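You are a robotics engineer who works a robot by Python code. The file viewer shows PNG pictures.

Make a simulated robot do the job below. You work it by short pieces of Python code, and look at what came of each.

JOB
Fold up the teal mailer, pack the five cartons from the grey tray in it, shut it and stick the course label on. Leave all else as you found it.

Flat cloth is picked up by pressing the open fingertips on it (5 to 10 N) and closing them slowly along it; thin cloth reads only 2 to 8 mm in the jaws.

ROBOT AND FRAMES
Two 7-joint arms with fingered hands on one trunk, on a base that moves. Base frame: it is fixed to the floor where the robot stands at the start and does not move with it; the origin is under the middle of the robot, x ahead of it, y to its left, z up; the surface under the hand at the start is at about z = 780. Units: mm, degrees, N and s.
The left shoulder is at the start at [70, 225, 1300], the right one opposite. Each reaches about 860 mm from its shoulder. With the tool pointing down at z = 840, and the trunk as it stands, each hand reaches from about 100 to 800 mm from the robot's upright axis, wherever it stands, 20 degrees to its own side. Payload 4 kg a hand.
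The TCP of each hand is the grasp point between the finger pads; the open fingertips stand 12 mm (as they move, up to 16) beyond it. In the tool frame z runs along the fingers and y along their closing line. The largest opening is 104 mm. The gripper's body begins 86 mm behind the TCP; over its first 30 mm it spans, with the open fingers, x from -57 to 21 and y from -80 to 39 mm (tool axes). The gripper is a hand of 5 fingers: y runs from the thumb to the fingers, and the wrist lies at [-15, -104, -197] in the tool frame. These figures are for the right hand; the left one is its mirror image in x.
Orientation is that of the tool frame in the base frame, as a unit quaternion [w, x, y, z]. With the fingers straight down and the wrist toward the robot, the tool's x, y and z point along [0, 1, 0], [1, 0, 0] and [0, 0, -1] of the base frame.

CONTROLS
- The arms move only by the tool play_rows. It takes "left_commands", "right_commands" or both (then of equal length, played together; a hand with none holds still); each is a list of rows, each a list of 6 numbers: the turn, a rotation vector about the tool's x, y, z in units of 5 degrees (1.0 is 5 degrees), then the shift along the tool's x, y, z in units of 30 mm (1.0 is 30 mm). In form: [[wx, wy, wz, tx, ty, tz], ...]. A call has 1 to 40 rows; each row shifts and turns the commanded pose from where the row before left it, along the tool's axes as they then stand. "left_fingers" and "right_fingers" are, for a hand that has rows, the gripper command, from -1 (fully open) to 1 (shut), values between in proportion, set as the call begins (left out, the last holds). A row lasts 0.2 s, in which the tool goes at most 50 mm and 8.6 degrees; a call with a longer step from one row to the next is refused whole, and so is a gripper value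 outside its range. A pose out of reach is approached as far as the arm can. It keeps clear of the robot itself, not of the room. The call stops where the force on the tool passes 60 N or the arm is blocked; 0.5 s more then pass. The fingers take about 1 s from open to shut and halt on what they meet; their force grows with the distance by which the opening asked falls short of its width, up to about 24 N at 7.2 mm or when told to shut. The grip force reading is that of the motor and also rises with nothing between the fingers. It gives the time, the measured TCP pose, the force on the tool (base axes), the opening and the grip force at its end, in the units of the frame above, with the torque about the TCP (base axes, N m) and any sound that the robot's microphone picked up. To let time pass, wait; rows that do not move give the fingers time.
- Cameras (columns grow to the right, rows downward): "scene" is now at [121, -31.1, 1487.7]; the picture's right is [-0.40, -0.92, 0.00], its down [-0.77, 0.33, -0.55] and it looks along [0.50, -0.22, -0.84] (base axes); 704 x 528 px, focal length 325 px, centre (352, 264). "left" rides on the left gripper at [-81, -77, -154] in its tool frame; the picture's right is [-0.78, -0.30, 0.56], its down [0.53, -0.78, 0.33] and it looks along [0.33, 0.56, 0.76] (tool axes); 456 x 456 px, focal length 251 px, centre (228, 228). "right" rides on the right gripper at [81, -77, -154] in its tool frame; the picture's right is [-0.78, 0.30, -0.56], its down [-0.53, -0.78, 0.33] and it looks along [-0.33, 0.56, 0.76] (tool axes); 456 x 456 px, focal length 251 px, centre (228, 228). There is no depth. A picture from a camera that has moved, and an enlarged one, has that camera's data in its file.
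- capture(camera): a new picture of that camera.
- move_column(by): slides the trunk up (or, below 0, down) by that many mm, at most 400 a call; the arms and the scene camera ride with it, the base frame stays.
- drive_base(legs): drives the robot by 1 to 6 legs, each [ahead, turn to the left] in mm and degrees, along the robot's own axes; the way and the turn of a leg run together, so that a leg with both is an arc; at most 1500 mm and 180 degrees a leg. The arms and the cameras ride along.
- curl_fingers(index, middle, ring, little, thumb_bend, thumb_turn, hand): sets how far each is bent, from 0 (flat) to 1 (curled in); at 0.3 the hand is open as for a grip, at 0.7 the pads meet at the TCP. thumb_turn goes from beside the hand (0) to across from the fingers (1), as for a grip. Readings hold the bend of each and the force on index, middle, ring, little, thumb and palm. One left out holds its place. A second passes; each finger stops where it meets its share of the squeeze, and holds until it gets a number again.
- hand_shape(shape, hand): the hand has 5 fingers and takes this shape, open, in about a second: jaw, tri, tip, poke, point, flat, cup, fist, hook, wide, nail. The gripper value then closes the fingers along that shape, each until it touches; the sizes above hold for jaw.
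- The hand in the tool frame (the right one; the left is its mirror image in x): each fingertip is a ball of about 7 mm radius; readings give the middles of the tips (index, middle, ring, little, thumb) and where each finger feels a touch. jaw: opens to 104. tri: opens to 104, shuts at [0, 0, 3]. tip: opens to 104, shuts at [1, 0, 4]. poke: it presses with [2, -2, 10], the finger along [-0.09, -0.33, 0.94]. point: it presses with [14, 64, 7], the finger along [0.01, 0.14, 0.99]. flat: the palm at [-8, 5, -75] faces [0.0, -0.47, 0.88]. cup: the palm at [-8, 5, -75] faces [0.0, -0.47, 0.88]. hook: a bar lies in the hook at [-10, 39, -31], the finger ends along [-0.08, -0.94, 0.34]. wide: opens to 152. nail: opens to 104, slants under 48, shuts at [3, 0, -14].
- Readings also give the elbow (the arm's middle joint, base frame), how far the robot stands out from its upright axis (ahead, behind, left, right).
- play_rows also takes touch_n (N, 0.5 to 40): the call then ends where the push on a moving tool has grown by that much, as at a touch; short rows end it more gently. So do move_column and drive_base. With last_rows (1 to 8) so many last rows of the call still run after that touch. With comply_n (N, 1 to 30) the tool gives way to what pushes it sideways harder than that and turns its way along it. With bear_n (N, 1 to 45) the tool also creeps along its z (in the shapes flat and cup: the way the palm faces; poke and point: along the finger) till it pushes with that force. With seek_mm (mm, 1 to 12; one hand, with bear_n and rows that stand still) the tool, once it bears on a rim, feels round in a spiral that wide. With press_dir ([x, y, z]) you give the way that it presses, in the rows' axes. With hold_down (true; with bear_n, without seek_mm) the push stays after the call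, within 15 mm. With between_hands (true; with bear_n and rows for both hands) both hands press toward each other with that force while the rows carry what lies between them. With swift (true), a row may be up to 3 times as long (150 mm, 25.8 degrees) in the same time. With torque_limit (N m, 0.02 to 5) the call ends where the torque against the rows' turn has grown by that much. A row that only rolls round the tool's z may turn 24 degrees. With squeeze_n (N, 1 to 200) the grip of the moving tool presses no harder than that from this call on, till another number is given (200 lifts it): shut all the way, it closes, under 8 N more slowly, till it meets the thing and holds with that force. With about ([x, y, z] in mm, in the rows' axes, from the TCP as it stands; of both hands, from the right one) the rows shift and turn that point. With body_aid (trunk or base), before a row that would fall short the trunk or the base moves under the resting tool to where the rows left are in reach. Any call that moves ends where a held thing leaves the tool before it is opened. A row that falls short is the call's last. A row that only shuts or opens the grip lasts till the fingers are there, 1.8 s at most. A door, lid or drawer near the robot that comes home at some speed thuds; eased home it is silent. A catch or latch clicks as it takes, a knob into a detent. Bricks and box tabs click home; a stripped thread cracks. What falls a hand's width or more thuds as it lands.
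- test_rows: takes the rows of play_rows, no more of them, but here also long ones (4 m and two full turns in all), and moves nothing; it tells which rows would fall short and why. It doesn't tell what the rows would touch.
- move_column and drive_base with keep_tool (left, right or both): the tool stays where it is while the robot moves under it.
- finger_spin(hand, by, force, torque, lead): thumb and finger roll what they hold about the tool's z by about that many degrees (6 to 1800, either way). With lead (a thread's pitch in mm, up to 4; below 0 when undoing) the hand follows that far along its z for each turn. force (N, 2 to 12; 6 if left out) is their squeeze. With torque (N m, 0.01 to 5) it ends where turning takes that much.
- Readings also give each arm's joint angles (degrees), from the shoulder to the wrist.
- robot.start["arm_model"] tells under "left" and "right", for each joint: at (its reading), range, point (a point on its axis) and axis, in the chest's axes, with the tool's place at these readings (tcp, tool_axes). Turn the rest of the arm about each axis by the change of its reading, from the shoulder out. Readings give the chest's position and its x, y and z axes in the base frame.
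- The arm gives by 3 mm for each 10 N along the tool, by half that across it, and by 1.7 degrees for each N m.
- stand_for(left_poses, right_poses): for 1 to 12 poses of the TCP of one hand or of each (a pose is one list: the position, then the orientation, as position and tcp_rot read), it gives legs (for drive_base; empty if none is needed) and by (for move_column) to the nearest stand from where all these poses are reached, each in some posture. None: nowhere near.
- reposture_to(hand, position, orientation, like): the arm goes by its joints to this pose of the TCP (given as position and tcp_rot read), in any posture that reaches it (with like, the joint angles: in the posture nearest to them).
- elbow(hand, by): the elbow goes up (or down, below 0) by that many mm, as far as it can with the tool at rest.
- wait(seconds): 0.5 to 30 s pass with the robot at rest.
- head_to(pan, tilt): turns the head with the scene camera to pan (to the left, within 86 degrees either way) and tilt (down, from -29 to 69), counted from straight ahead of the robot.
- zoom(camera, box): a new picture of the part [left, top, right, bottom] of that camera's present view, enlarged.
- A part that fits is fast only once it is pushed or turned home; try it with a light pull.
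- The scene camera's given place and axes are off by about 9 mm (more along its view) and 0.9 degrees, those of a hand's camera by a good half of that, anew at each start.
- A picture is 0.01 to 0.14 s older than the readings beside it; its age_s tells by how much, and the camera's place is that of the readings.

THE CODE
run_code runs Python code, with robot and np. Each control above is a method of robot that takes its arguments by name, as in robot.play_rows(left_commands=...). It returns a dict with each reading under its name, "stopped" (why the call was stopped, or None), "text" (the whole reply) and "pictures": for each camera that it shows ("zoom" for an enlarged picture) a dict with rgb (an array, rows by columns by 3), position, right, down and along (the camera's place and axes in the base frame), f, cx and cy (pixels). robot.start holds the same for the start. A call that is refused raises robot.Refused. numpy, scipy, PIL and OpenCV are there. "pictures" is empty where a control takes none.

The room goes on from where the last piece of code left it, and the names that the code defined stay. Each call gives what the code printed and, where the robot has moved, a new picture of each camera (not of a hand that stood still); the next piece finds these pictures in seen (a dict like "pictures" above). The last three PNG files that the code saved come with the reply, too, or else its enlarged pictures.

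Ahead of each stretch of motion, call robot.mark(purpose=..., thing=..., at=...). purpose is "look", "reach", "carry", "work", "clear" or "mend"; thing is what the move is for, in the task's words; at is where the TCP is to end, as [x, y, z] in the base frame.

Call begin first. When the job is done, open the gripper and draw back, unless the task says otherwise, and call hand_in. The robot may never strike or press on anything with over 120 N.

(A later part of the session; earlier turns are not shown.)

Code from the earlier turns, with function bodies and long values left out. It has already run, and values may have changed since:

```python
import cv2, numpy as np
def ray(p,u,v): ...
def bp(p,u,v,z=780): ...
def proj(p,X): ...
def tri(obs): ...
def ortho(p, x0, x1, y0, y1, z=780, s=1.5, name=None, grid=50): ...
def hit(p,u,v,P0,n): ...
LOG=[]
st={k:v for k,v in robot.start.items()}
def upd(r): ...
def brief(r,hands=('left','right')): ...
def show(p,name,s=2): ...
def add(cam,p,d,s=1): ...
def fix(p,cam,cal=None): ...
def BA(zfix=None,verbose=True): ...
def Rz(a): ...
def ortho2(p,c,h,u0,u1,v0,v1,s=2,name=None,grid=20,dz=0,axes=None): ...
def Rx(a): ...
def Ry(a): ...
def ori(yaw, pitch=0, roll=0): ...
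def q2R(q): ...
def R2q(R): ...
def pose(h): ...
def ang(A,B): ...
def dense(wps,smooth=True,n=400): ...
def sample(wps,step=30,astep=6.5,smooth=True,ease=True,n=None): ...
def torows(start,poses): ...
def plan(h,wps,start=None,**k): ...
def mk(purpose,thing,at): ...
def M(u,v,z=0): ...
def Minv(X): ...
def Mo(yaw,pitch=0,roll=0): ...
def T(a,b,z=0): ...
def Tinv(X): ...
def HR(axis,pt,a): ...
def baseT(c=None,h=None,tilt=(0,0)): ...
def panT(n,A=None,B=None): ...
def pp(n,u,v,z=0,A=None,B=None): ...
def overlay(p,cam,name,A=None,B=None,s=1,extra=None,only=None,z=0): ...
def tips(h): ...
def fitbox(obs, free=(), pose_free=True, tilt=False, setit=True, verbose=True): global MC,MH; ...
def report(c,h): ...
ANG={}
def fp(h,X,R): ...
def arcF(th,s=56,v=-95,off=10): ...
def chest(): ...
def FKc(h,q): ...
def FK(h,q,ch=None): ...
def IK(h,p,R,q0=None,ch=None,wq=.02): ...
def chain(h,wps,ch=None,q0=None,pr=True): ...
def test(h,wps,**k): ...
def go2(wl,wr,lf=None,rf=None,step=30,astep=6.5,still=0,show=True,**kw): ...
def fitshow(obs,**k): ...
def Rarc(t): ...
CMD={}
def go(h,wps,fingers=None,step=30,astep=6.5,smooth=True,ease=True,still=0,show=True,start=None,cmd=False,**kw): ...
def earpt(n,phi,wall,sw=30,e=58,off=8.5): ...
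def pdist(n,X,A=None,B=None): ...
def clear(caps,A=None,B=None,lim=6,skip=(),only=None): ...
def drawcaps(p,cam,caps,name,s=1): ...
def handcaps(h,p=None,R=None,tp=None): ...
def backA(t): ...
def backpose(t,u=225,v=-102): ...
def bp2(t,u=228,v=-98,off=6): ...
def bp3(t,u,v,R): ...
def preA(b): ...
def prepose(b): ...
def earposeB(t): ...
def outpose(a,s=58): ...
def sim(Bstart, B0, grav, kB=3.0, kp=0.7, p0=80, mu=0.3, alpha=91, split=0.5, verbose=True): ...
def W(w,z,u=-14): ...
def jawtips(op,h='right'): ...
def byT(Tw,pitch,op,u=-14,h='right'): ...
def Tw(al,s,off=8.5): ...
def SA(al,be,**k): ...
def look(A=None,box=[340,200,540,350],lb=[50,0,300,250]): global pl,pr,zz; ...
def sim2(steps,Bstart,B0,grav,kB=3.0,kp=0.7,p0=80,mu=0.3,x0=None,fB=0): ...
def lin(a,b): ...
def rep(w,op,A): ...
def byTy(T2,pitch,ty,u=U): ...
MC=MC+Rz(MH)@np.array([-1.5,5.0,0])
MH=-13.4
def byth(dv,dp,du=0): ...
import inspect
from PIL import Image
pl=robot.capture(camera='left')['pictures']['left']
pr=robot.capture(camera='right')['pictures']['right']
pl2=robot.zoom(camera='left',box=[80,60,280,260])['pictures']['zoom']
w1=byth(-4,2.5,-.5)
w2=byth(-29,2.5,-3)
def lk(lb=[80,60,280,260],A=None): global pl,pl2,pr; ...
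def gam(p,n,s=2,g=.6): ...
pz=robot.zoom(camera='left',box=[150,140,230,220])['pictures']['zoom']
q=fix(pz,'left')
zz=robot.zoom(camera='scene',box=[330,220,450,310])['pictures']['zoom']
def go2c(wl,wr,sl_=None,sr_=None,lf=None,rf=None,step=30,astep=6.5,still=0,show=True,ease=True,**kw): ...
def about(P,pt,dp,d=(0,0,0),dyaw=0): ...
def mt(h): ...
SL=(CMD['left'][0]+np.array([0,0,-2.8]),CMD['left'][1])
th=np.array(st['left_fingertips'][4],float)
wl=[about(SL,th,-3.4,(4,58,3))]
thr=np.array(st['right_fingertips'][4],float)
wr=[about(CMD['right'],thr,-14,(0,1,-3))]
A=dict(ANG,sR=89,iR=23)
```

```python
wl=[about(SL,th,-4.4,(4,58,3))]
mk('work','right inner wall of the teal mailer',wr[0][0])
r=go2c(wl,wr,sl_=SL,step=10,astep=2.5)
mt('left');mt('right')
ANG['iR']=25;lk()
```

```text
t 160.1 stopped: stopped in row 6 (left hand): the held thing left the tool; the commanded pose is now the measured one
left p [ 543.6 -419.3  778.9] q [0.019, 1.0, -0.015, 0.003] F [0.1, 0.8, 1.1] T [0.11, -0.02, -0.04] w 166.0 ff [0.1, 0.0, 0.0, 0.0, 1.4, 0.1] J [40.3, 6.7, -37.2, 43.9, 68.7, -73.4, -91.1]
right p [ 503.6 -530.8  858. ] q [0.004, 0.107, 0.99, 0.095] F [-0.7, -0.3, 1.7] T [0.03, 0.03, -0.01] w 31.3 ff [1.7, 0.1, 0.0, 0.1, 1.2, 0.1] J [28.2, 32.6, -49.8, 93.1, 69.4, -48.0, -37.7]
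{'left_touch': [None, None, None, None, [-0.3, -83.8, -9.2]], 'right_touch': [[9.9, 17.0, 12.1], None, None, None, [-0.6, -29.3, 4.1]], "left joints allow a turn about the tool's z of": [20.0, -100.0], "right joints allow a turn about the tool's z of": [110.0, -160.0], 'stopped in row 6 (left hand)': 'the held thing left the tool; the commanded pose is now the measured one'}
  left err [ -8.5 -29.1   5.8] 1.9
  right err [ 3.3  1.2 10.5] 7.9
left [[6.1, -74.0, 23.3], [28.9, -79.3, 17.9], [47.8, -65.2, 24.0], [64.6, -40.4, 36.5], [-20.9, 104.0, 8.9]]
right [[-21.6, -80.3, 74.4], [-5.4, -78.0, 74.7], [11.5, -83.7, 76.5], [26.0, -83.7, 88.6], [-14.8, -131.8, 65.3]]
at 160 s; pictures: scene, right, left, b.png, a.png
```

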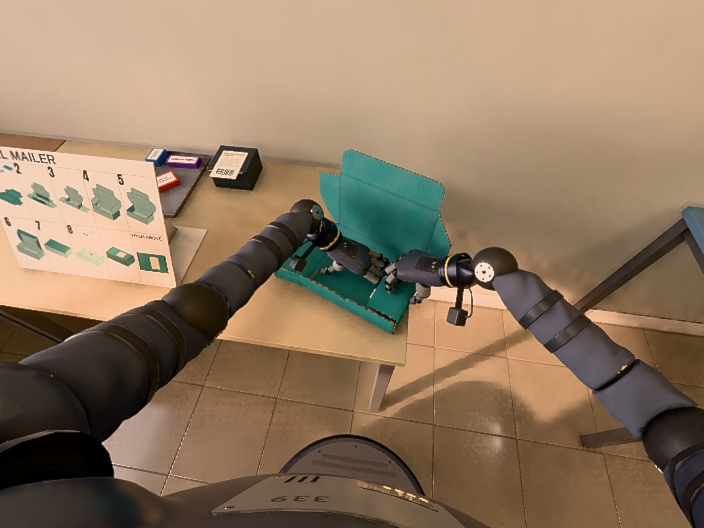

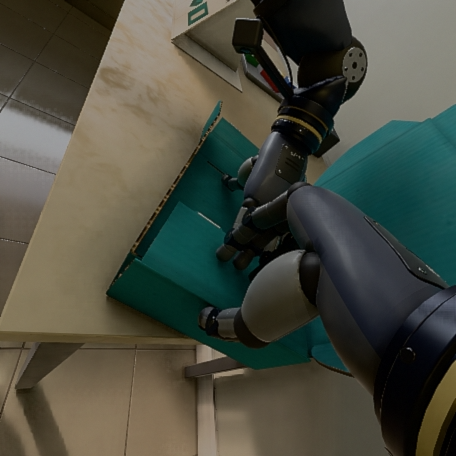

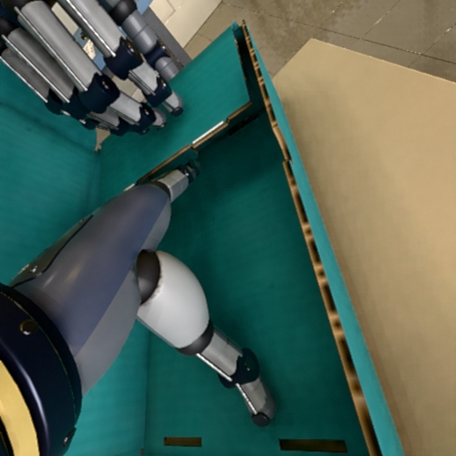

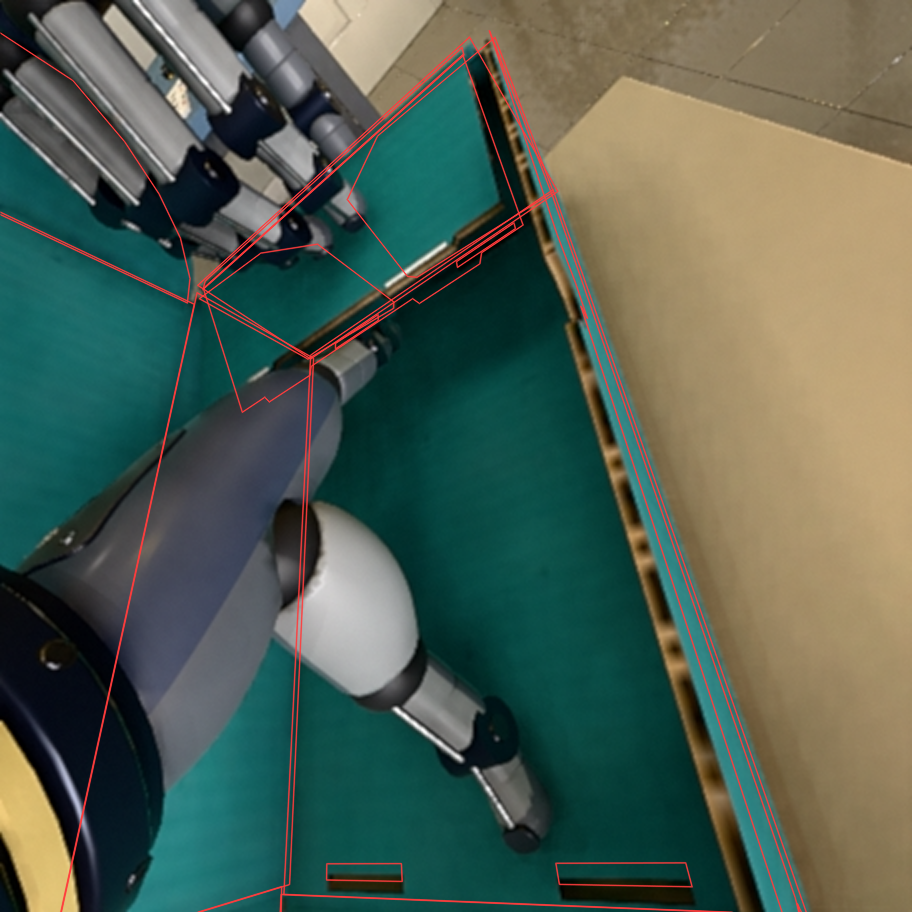

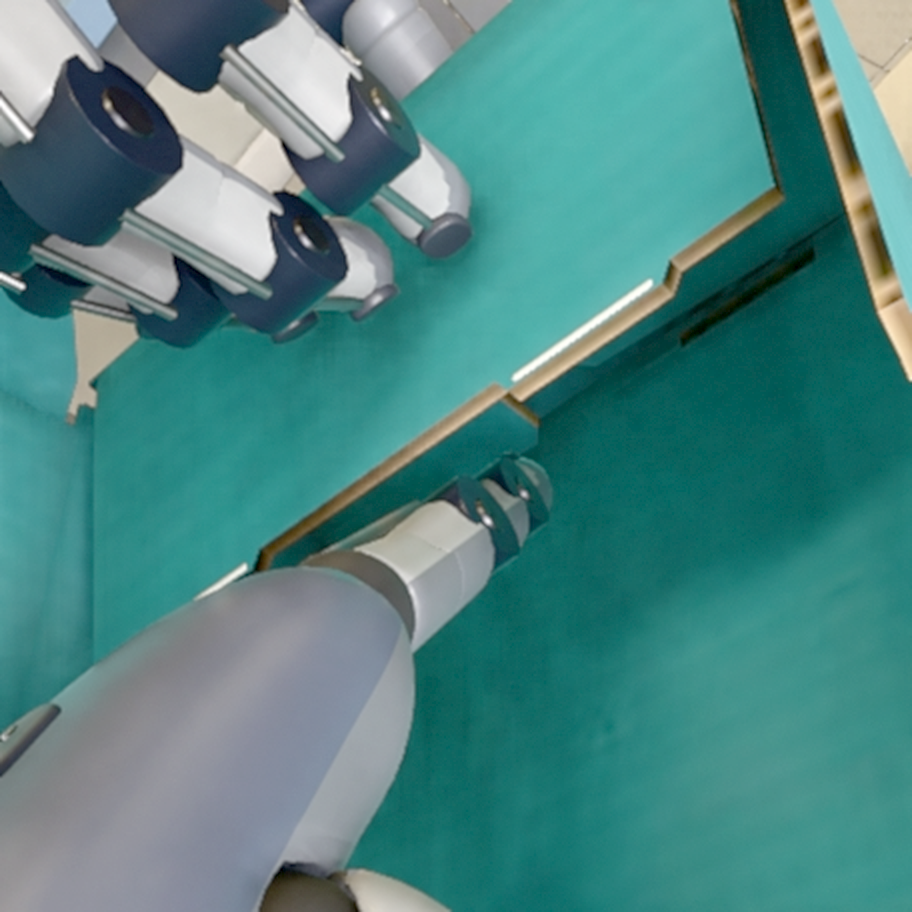

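```python
MC=MC+Rz(MH)@np.array([0,2.5,0])
wl=[(wl[0][0]+Rz(MH)@np.array([0,1,0]),wl[0][1])];wr=[(wr[0][0]+Rz(MH)@np.array([1,3,0]),wr[0][1])]
r=go2c(wl,wr,step=10,astep=2.5,show=False);print(r['stopped'])
if not r['stopped']:
    r=upd(robot.play_rows(left_commands=[[0.]*6]*4,bear_n=22,hold_down=True));brief(r)
mt('left');mt('right');lk()
```

```text
None
t 162.9 stopped: None
left p [ 555.  -391.3  767.6] q [-0.013, 1.0, -0.013, 0.008] F [-3.5, -2.4, 18.7] T [1.33, -0.06, 0.16] w 166.3 ff [0.3, 1.1, 0.3, 0.0, 17.1, 0.1] J [43.5, 6.1, -37.6, 36.6, 67.4, -72.1, -94.7]
right p [ 501.6 -530.3  849.8] q [0.005, 0.108, 0.994, 0.03] F [1.6, -0.6, 3.6] T [0.06, 0.0, -0.03] w 30.4 ff [4.2, 0.0, 0.1, 0.1, 0.4, 0.1] J [31.4, 30.1, -52.9, 92.1, 61.4, -53.8, -30.5]
{'left_mean force': [-2.32, -2.35, 15.72], 'left_still pressing with': 22, 'left_touch': [[-12.3, 96.2, -18.0], [12.6, 110.0, -17.6], None, None, [-2.3, -84.8, -12.9]], 'right_mean force': [2.07, 0.31, 4.26], 'right_touch': [[10.4, 16.8, 11.6], None, None, None, [-1.1, -27.0, 4.2]], "left joints allow a turn about the tool's z of": [10.0, -110.0]}
left [[9.0, -48.1, 6.9], [35.4, -56.6, 5.6], [52.0, -41.3, 8.0], [69.5, -15.2, 20.8], [-19.1, 130.1, 3.5]]
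right [[-24.5, -82.5, 64.0], [-7.4, -80.7, 64.3], [9.5, -86.2, 67.2], [23.7, -84.6, 79.5], [-17.5, -133.6, 63.2]]
at 163 s; pictures: scene, right, left, b.png, a.png
```

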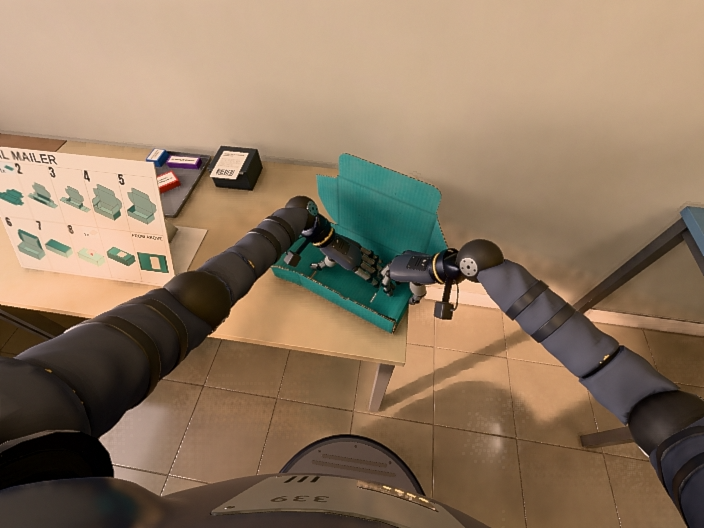

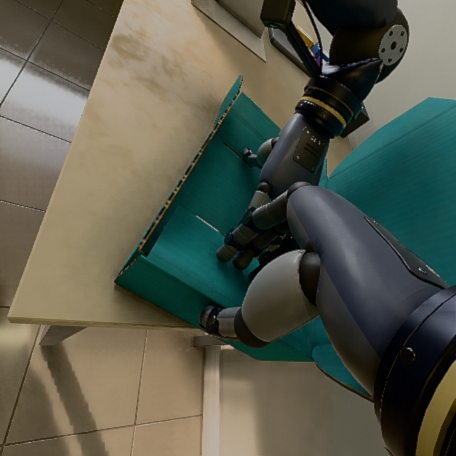

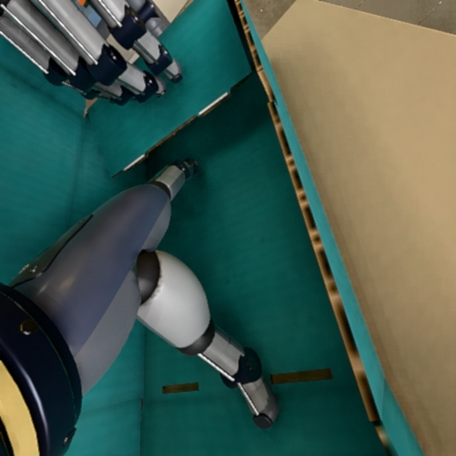

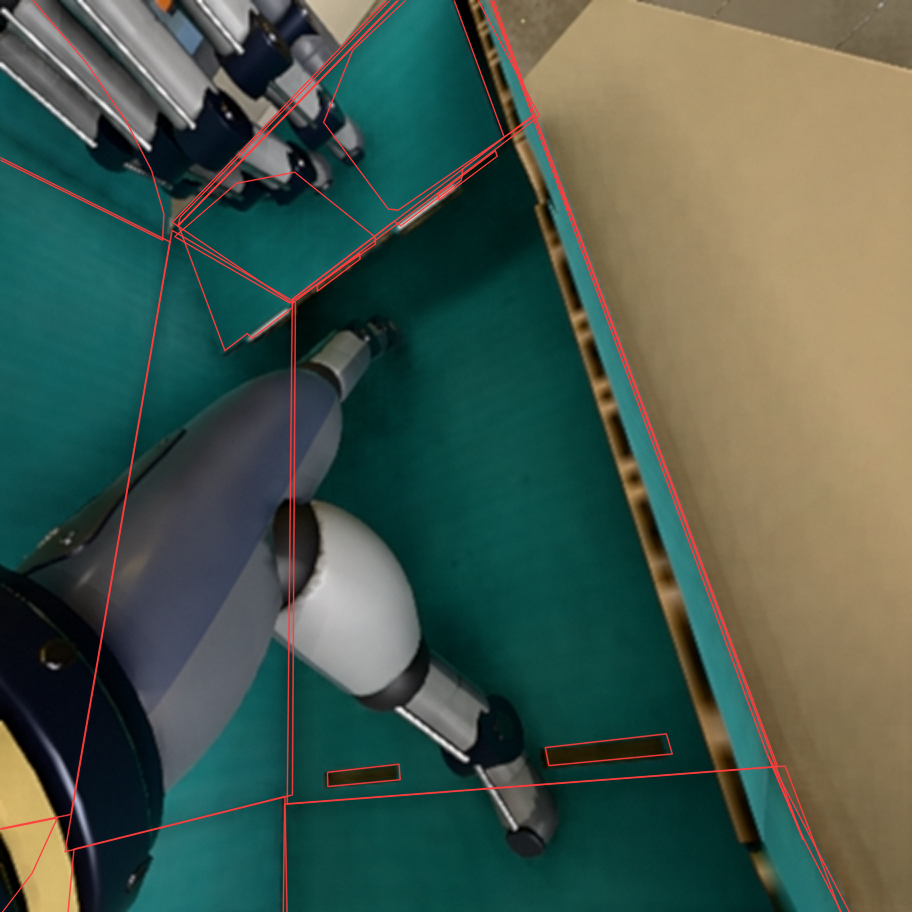

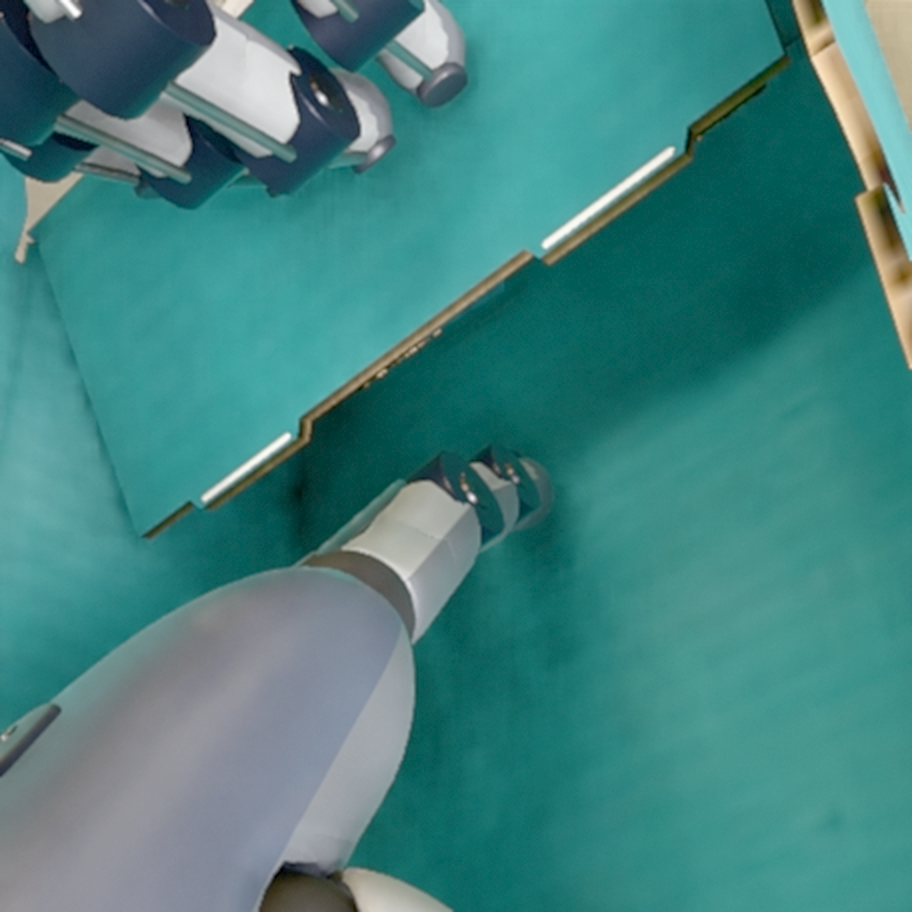

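```python
thr=np.array(st['right_fingertips'][4],float)
w=about(CMD['right'],thr,-8,(0,0,-22))
print(np.array([Minv(w[0]+w[1]@np.array(t)) for t in st['right_fingertips']]).round(1).tolist())
mk('work','right inner wall of the teal mailer',w[0])
r=go('right',[w],cmd=True,step=5,astep=2,touch_n=14)
mt('right');ANG['iR']=53;lk([80,30,280,230])
```

```text
[[-24.4, -81.9, 32.4], [-7.4, -80.0, 32.5], [9.6, -85.0, 36.1], [23.8, -81.6, 48.0], [-17.3, -132.5, 39.1]]
t 164.8 stopped: None
right p [ 500.9 -530.2  821.5] q [-0.002, 0.107, 0.993, -0.043] F [1.6, 1.0, 3.8] T [0.03, -0.01, -0.02] w 30.7 ff [2.5, 0.0, 0.5, 0.0, 0.9, 0.0] J [33.9, 25.9, -56.7, 86.9, 55.5, -58.6, -26.8]
{'left_still pressing with': 22, 'left_touch': [None, [10.5, 107.5, -15.9], None, None, [-2.4, -85.3, -12.5]], 'right_touch': [[5.6, 10.7, 6.8], None, [-27.5, 8.9, 6.1], None, [-0.6, -27.5, 2.9]], "right joints allow a turn about the tool's z of": [110.0, -140.0]}
 rows 7 err [-1.1 -1.   0.9] 0.3
right [[-25.5, -84.6, 33.9], [-8.1, -81.3, 33.4], [8.8, -86.3, 37.2], [22.9, -82.9, 49.2], [-18.2, -133.8, 40.0]]
at 165 s; pictures: scene, right, b.png, a.png
```

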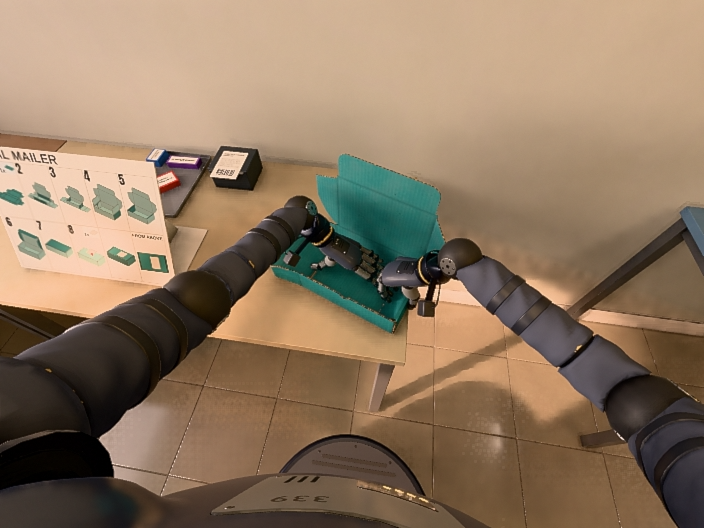

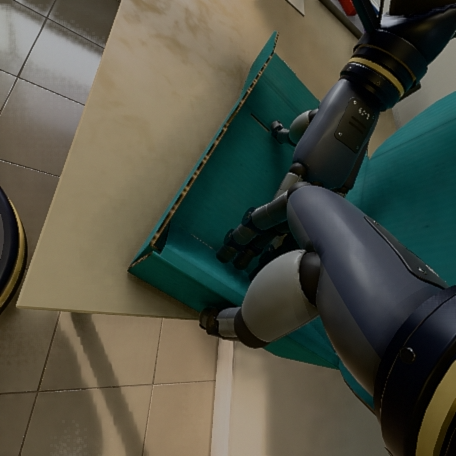

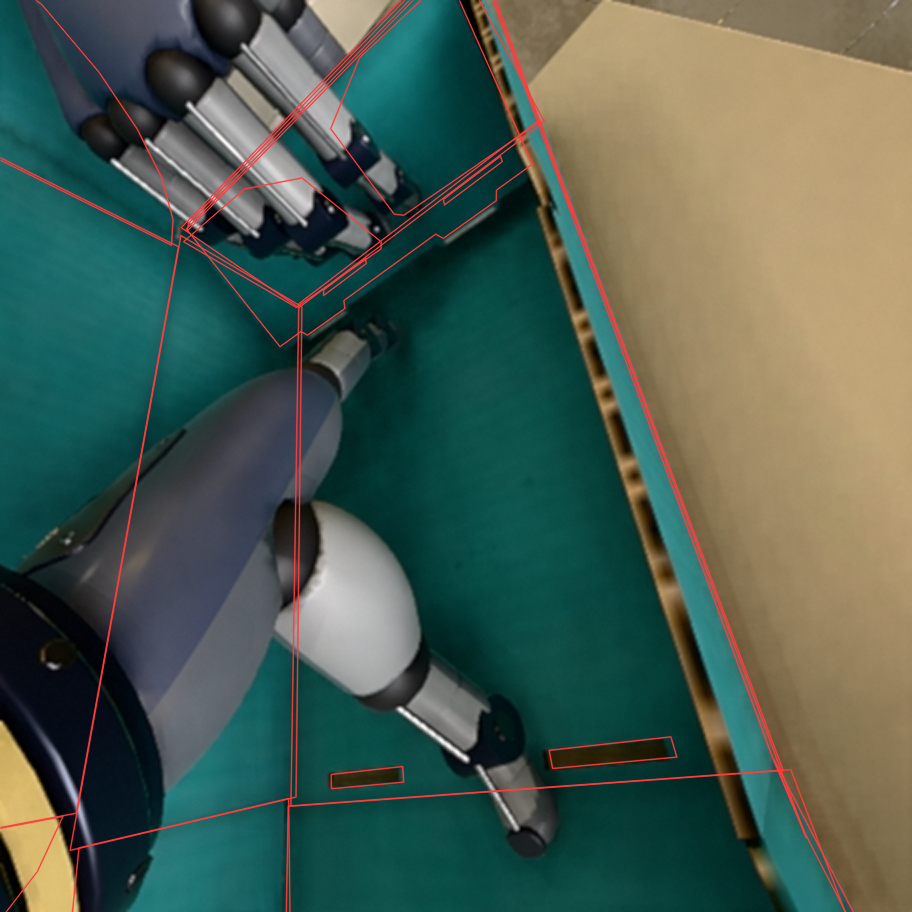

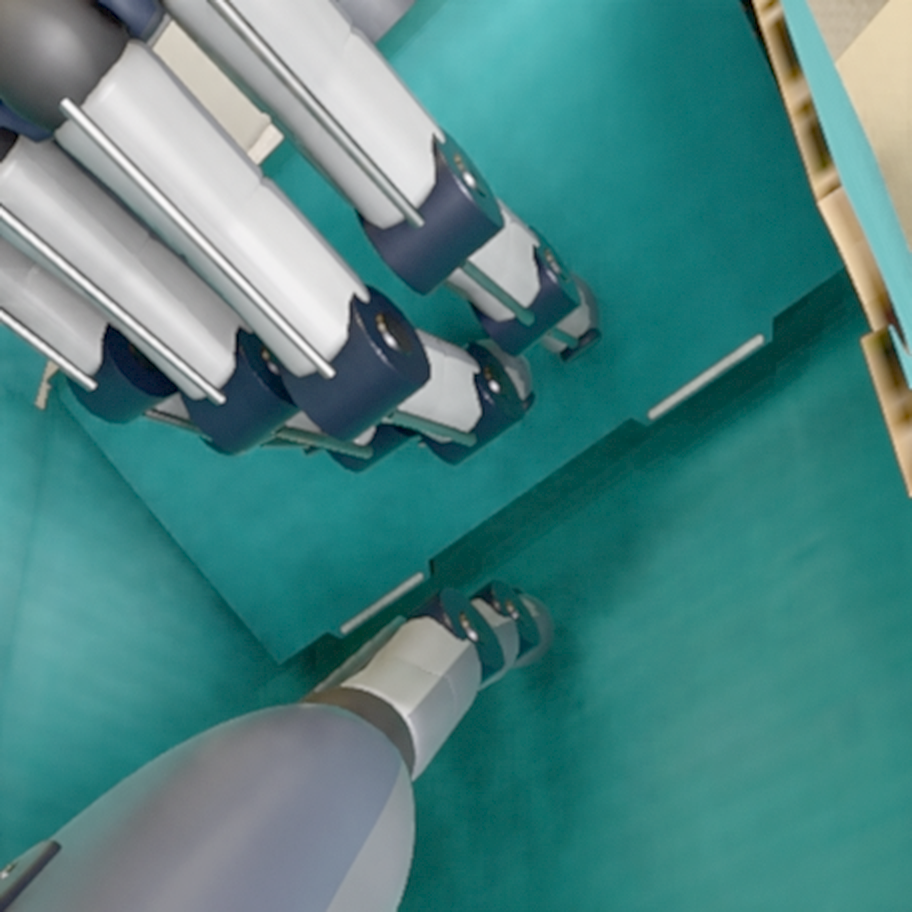

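```python
w=about(CMD['right'],thr,2,(0,-2,-6))
mk('work','right inner wall of the teal mailer',w[0])
r=go('right',[w],cmd=True,step=3,astep=2,fingers=1,still=3)
print(r['text'][:1500]);print(st['right_fingertips'])
mt('right');ANG['iR']=90;ANG['eBR']=92;ANG['eFR']=92;lk([80,30,280,230])
```

```text
t 166.2 stopped: None
right p [ 499.6 -534.1  816.2] q [0.001, 0.108, 0.994, -0.028] F [-2.6, -5.9, 4.9] T [-0.05, 0.03, -0.02] w 15.5 ff [4.9, 0.4, 0.0, 0.1, 11.2, 0.1] J [32.6, 27.0, -56.1, 87.1, 56.5, -56.5, -28.6]
{'left_mean force': [-2.13, -1.61, 22.04], 'left_still pressing with': 22, 'left_touch': [None, [11.0, 107.0, -15.1], None, None, [-1.8, -84.5, -13.3]], 'right_mean force': [-1.8, -3.3, 3.37], 'right_touch': [[6.1, 1.7, 6.9], [-10.7, 2.2, 5.0], None, None, [-0.3, -22.4, 2.9]], "right joints allow a turn about the tool's z of": [110.0, -140.0]}
 rows 5 err [-1.9 -3.   0.4] 0.5
time: 166.2
left_position: [555.4, -391.7, 770.3]
left_tcp_rot: [-0.005, 1.0, -0.014, 0.01]
left_wrist_force: [-1.0, -1.9, 21.1]
left_mean force: [-2.13, -1.61, 22.04]
left_still pressing with: 22
left_torque: [0.89, -0.09, 0.19]
left_gripper_width: 166.3
left_grasp_force: 10.8
left_shape: fingers
left_bend: [0.0, 0.0, 0.0, 0.0, 0.0, 1.0]
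left_finger forces: [0.0, 5.2, 0.1, 0.0, 16.6, 0.0]
left_fingertips: [[-12.3, 95.8, -23.5], [11.5, 107.0, -20.3], [31.4, 98.3, -25.3], [54.2, 76.1, -37.2], [-1.9, -84.2, -16.5]]
left_touch: [-, [11.0, 107.0, -15.1], -, -, [-1.8, -84.5, -13.3]]
left_joint angles: [43.6, 6.1, -37.0, 36.0, 68.1, -72.2, -95.8]
left_elbow: [277.7, -260.2, 1070.7]
right_position: [499.6, -534.1, 816.2]
right_tcp_rot: [0.001, 0.108, 0.994, -0.028]
right_wrist_force: [-2.6, -5.9, 4.9]
right_mean force: [-1.8, -3.3, 3.37]
right_torque: [-0.05, 0.03, -0.02]
right_gripper_width: 15.5
right_grasp_force: 13.9
right_shape: jaw
right_bend: [0.7, 0.7, 0.7, 0.71, 0.55, 1.0]
right_finger forces: [4.9, 0.4, 0.0, 0.1, 11.2, 0.1]
right_fingertips: [[5.1, 6.7, 4.2], [-10.7, 8.2, 3.5], [-28.3, 7.7, 0.1], [-43.0, 6.8, -11.7], [-0.3, -26.9, 2.9]]
right_touch: [[6.1, 1.7, 6.9], [-10.7, 2.2, 5.0], -, -, [-0.3, -22.4, 2.9]]
right_joint angles: [32.6, 27.0, -56.1, 87.1, 56.5, -56.5, -28.6]
right_elbow: [304.2, -870.0, 1053.1]
right joints allow a turn about the tool's z of: [110.0, -140.0]
trunk travel left (down, up): [-793.0, 147.0]
robot x, y, heading: [10.2, -548.0, 8.3]
stands out:
[[5.1, 6.7, 4.2], [-10.7, 8.2, 3.5], [-28.3, 7.7, 0.1], [-43.0, 6.8, -11.7], [-0.3, -26.9, 2.9]]
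right [[-24.4, -96.8, 28.8], [-8.6, -94.9, 29.5], [8.9, -94.8, 33.1], [23.6, -94.7, 45.0], [-18.2, -130.1, 32.0]]
at 166 s; pictures: scene, right, b.png, a.png
```

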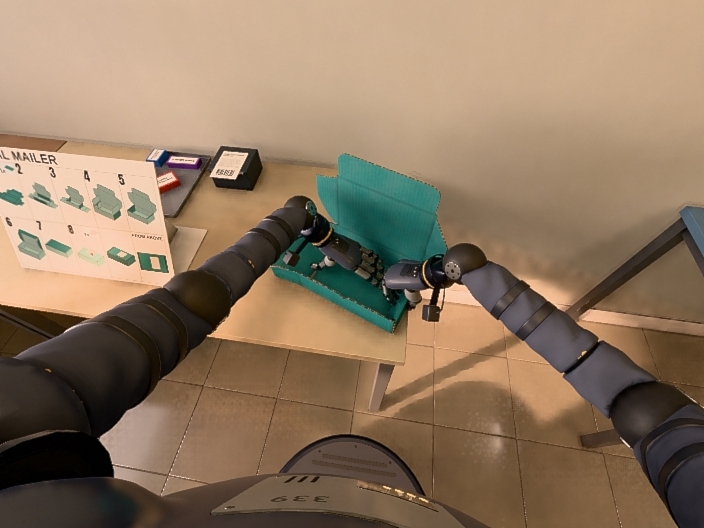

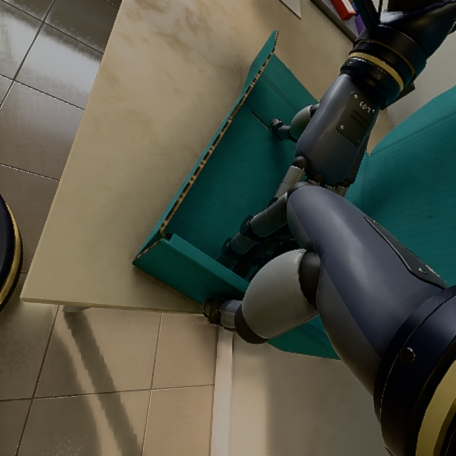

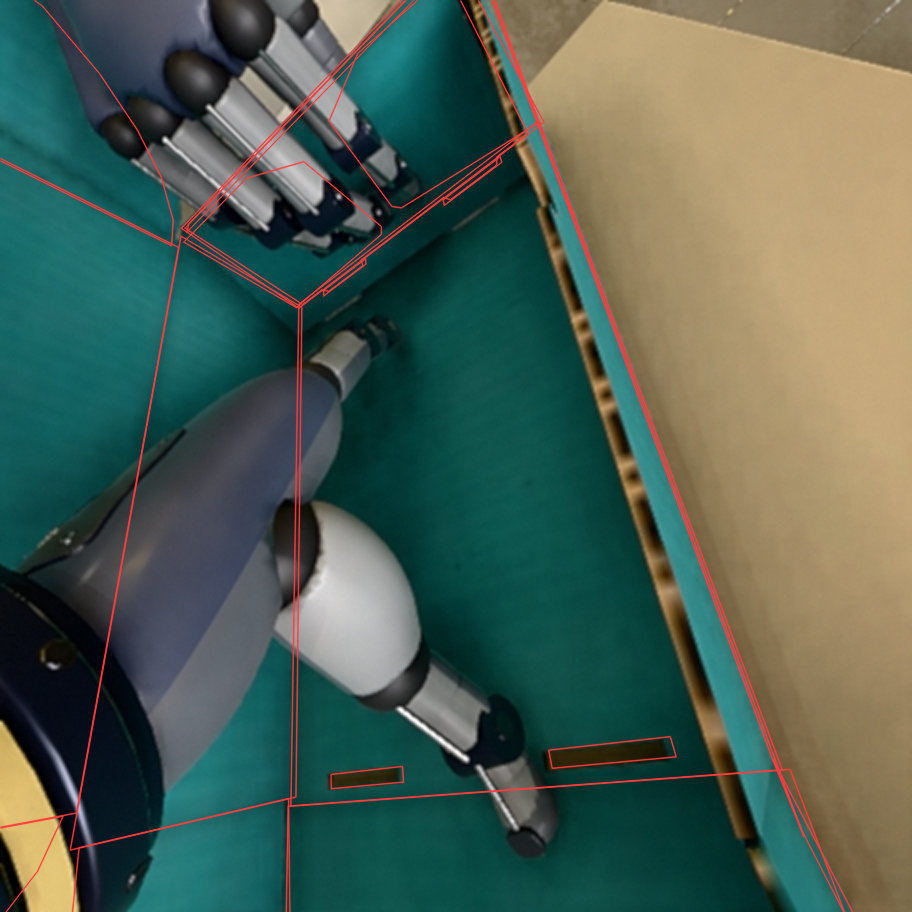

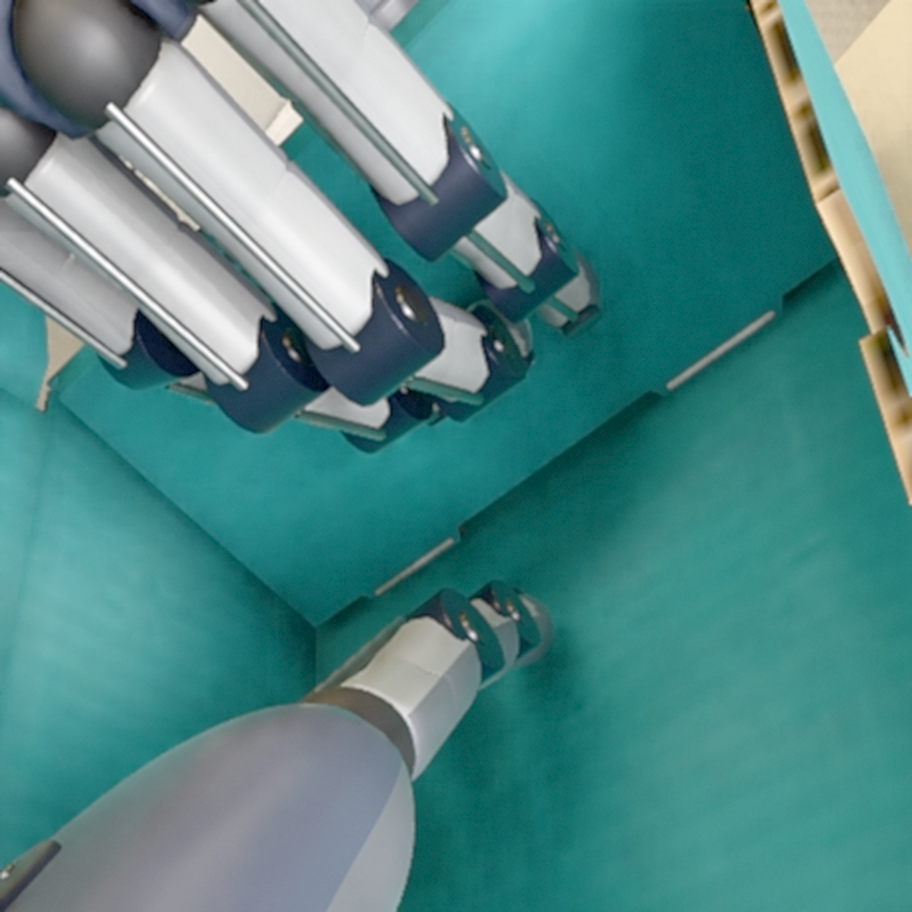

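```python
w=about(CMD['right'],(0,0,3),3,(0,-21,-2))
print(Minv(w[0]))
mk('work','right inner wall of the teal mailer',w[0])
r=go('right',[w],cmd=True,step=4,astep=2,still=1)
print([l for l in r['text'].split('\n') if 'sound' in l or 'click' in l or 'hear' in l]);print(st['right_fingertips'])
mt('right');lk([80,30,280,230])
```

```text
[ -18.  -120.9   31. ]
t 167.9 stopped: None
right p [ 495.3 -544.9  818.1] q [0.005, 0.104, 0.995, 0.007] F [4.9, 14.7, 2.6] T [0.18, -0.05, 0.06] w 12.3 ff [18.9, 7.1, 5.2, 0.1, 16.1, 0.0] J [30.1, 30.3, -54.3, 89.2, 60.8, -52.4, -33.0]
{'left_still pressing with': 22, 'left_touch': [None, [9.9, 107.1, -14.8], None, None, [-1.9, -84.9, -12.5]], 'right_touch': [[5.5, 6.8, 5.6], [-9.2, 5.2, 6.0], [-27.0, 4.2, 2.3], None, [0.2, -14.5, 1.7]], "right joints allow a turn about the tool's z of": [120.0, -150.0]}
 rows 8 err [-1.2  6.7  4.3] 1.0
[]
[[4.6, 10.6, 4.8], [-10.5, 10.6, 3.4], [-26.7, 7.9, -0.4], [-43.0, 6.8, -11.7], [-0.3, -20.8, 2.3]]
right [[-25.7, -104.1, 30.6], [-10.6, -103.6, 32.1], [5.7, -105.9, 36.0], [21.9, -106.6, 47.5], [-19.8, -135.3, 32.7]]
at 168 s; pictures: scene, right, b.png, a.png
```

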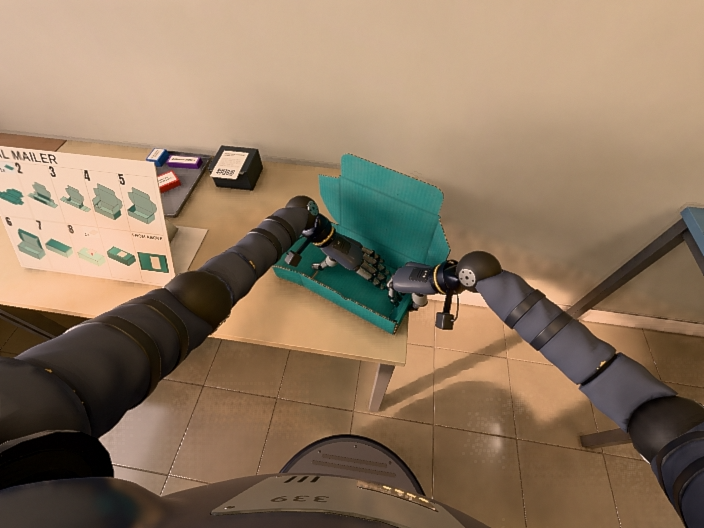

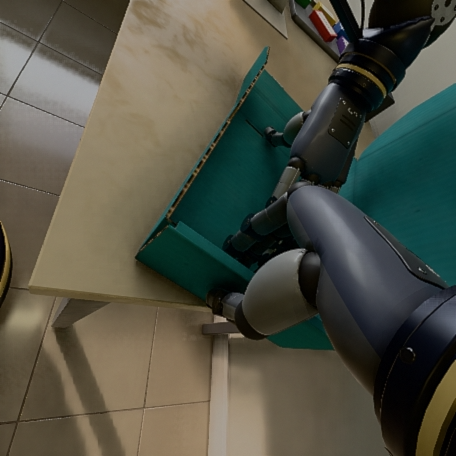

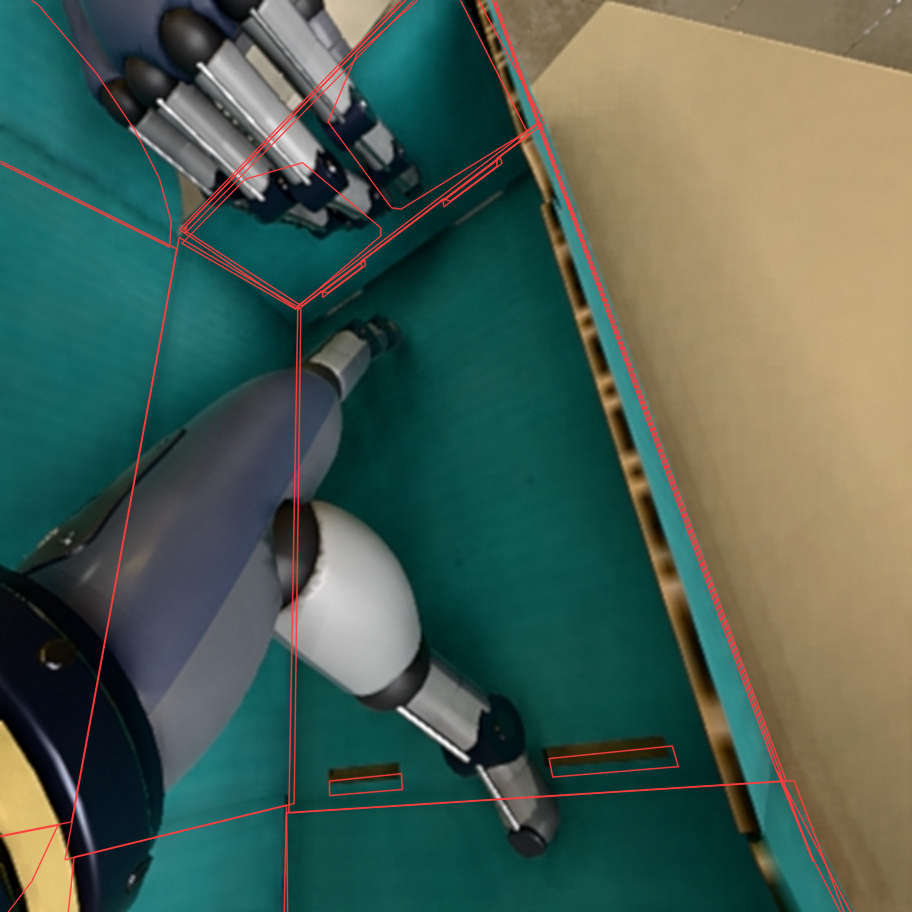

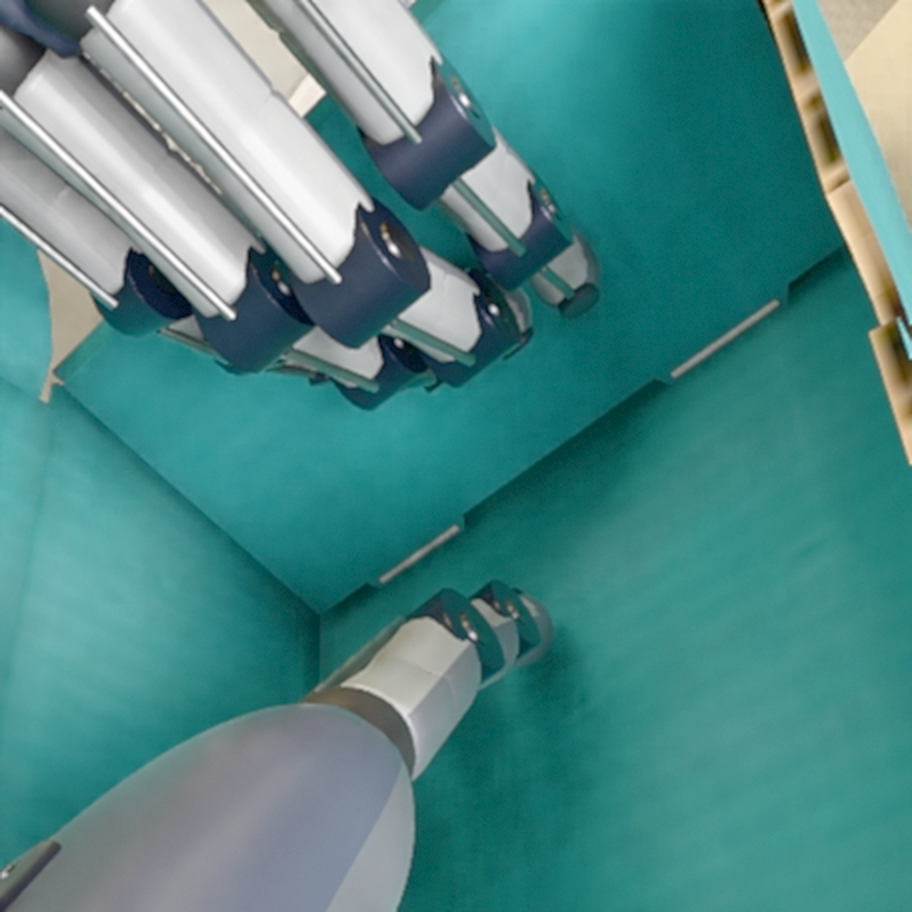

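```python
pz=robot.zoom(camera='right',box=[130,190,250,310])['pictures']['zoom'];gam(pz,'a.png',g=.5)
pz2=robot.zoom(camera='left',box=[190,40,290,140])['pictures']['zoom'];gam(pz2,'b.png',g=.5)
pz3=robot.zoom(camera='left',box=[60,70,180,190])['pictures']['zoom'];gam(pz3,'c.png',g=.5)
print(st['left_wrist_force'])
```

```text
[-3.4, -6.3, 22.7]
at 168 s; pictures: a.png, b.png, c.png
```

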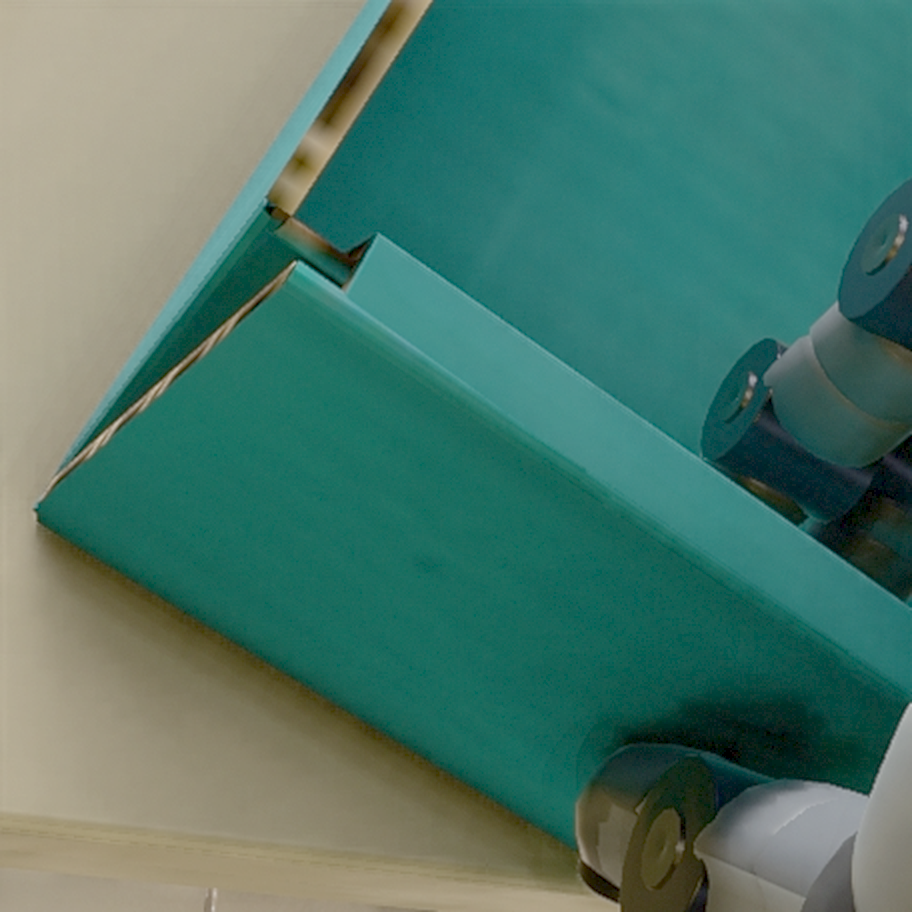

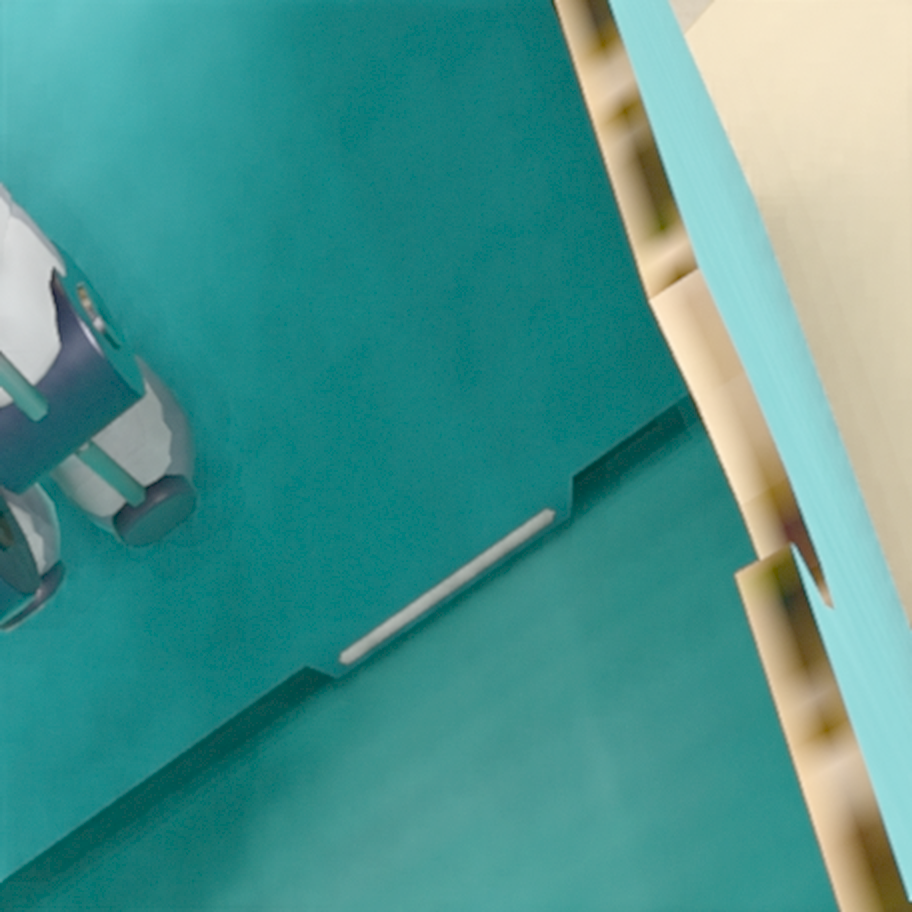

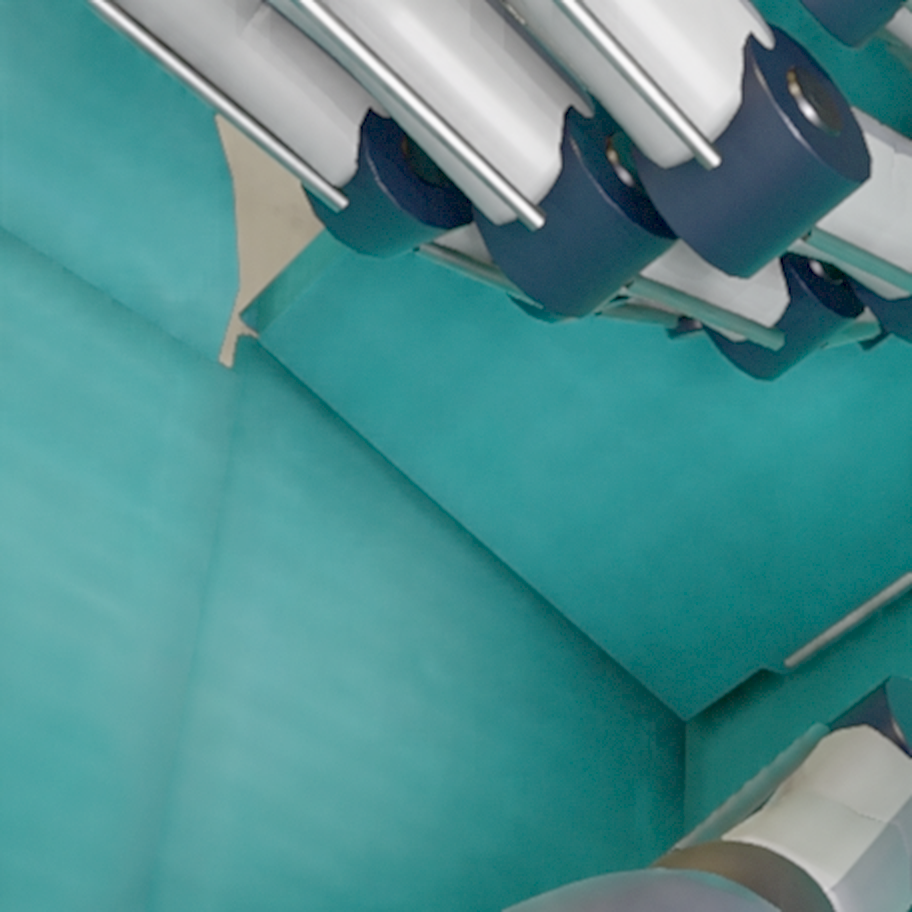

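```python
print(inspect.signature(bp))
pl=robot.capture(camera='left')['pictures']['left']
obs=[(pl,'left',{'LFslot_far':(546,757),'LFslot_near':(665,745),'LBslot_far':(328,777),'LBslot_near':(399,771)},2),
 (pz,'right',{('oR',-83,-125.5,-2.7):(37,515),('oR',-83,-197.3,-2.7):(297,264),('sR',-79,-197.3,-2.7):(342,286),('sR',-79,-203.7,-2.7):(376,234),('F',-152,-123,0):(296,214)},2),
 (pz2,'left',{('iR',-28,-272.3,-2.7):(306,666),('iR',-59,-272.3,-2.7):(574,474),('iR',-30,-275.5,-2.7):(338,678)},2),
 (pz3,'left',{('iR',75.5,-272.3,-2.7):(686,719),('iR',59,-272.3,-2.7):(762,668),('sR',79,-203.7,-2.7):(240,318),('iR',78.7,-203.7,-2.7):(260,336),'lid0R':(228,367)},2)]
ANG['iR']=74
fitshow(obs,free=['F','B','oR','sR','iR'])
for k in [('iR',-30,-275.5,-2.7),('iR',-30,-275.5,0),('iR',-30,-272.3,0),('iR',-30,-203.7,-1.35),('sR',-30,-197.3,-1.35)]: print(k,Minv(pp(*k)).round(1))
mt('right')
overlay(pz,'right','a.png',s=2);overlay(pz2,'left','b.png',s=2);overlay(pz3,'left','c.png',s=2)
```

```text
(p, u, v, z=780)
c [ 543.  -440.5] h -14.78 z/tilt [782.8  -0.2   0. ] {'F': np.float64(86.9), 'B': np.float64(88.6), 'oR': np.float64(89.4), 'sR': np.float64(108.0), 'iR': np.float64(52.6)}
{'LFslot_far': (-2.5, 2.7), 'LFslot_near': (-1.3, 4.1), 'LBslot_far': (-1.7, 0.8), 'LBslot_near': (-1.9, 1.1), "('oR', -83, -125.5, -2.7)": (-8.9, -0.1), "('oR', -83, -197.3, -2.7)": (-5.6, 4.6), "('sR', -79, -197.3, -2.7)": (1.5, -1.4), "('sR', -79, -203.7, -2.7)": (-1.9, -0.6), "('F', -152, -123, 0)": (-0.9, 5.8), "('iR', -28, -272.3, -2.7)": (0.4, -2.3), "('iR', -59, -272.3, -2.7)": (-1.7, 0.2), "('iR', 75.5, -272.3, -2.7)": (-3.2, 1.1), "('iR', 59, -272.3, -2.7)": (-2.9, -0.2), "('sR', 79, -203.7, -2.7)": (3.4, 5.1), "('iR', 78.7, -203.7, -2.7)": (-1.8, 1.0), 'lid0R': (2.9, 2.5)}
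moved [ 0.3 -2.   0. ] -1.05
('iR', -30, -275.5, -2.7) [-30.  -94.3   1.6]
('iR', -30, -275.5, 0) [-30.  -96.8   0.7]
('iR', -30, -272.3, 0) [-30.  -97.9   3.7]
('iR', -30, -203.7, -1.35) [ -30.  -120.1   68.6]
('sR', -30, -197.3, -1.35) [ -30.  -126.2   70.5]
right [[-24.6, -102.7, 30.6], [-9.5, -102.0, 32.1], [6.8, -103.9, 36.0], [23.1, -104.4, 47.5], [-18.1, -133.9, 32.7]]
at 168 s; pictures: a.png, b.png, c.png
```

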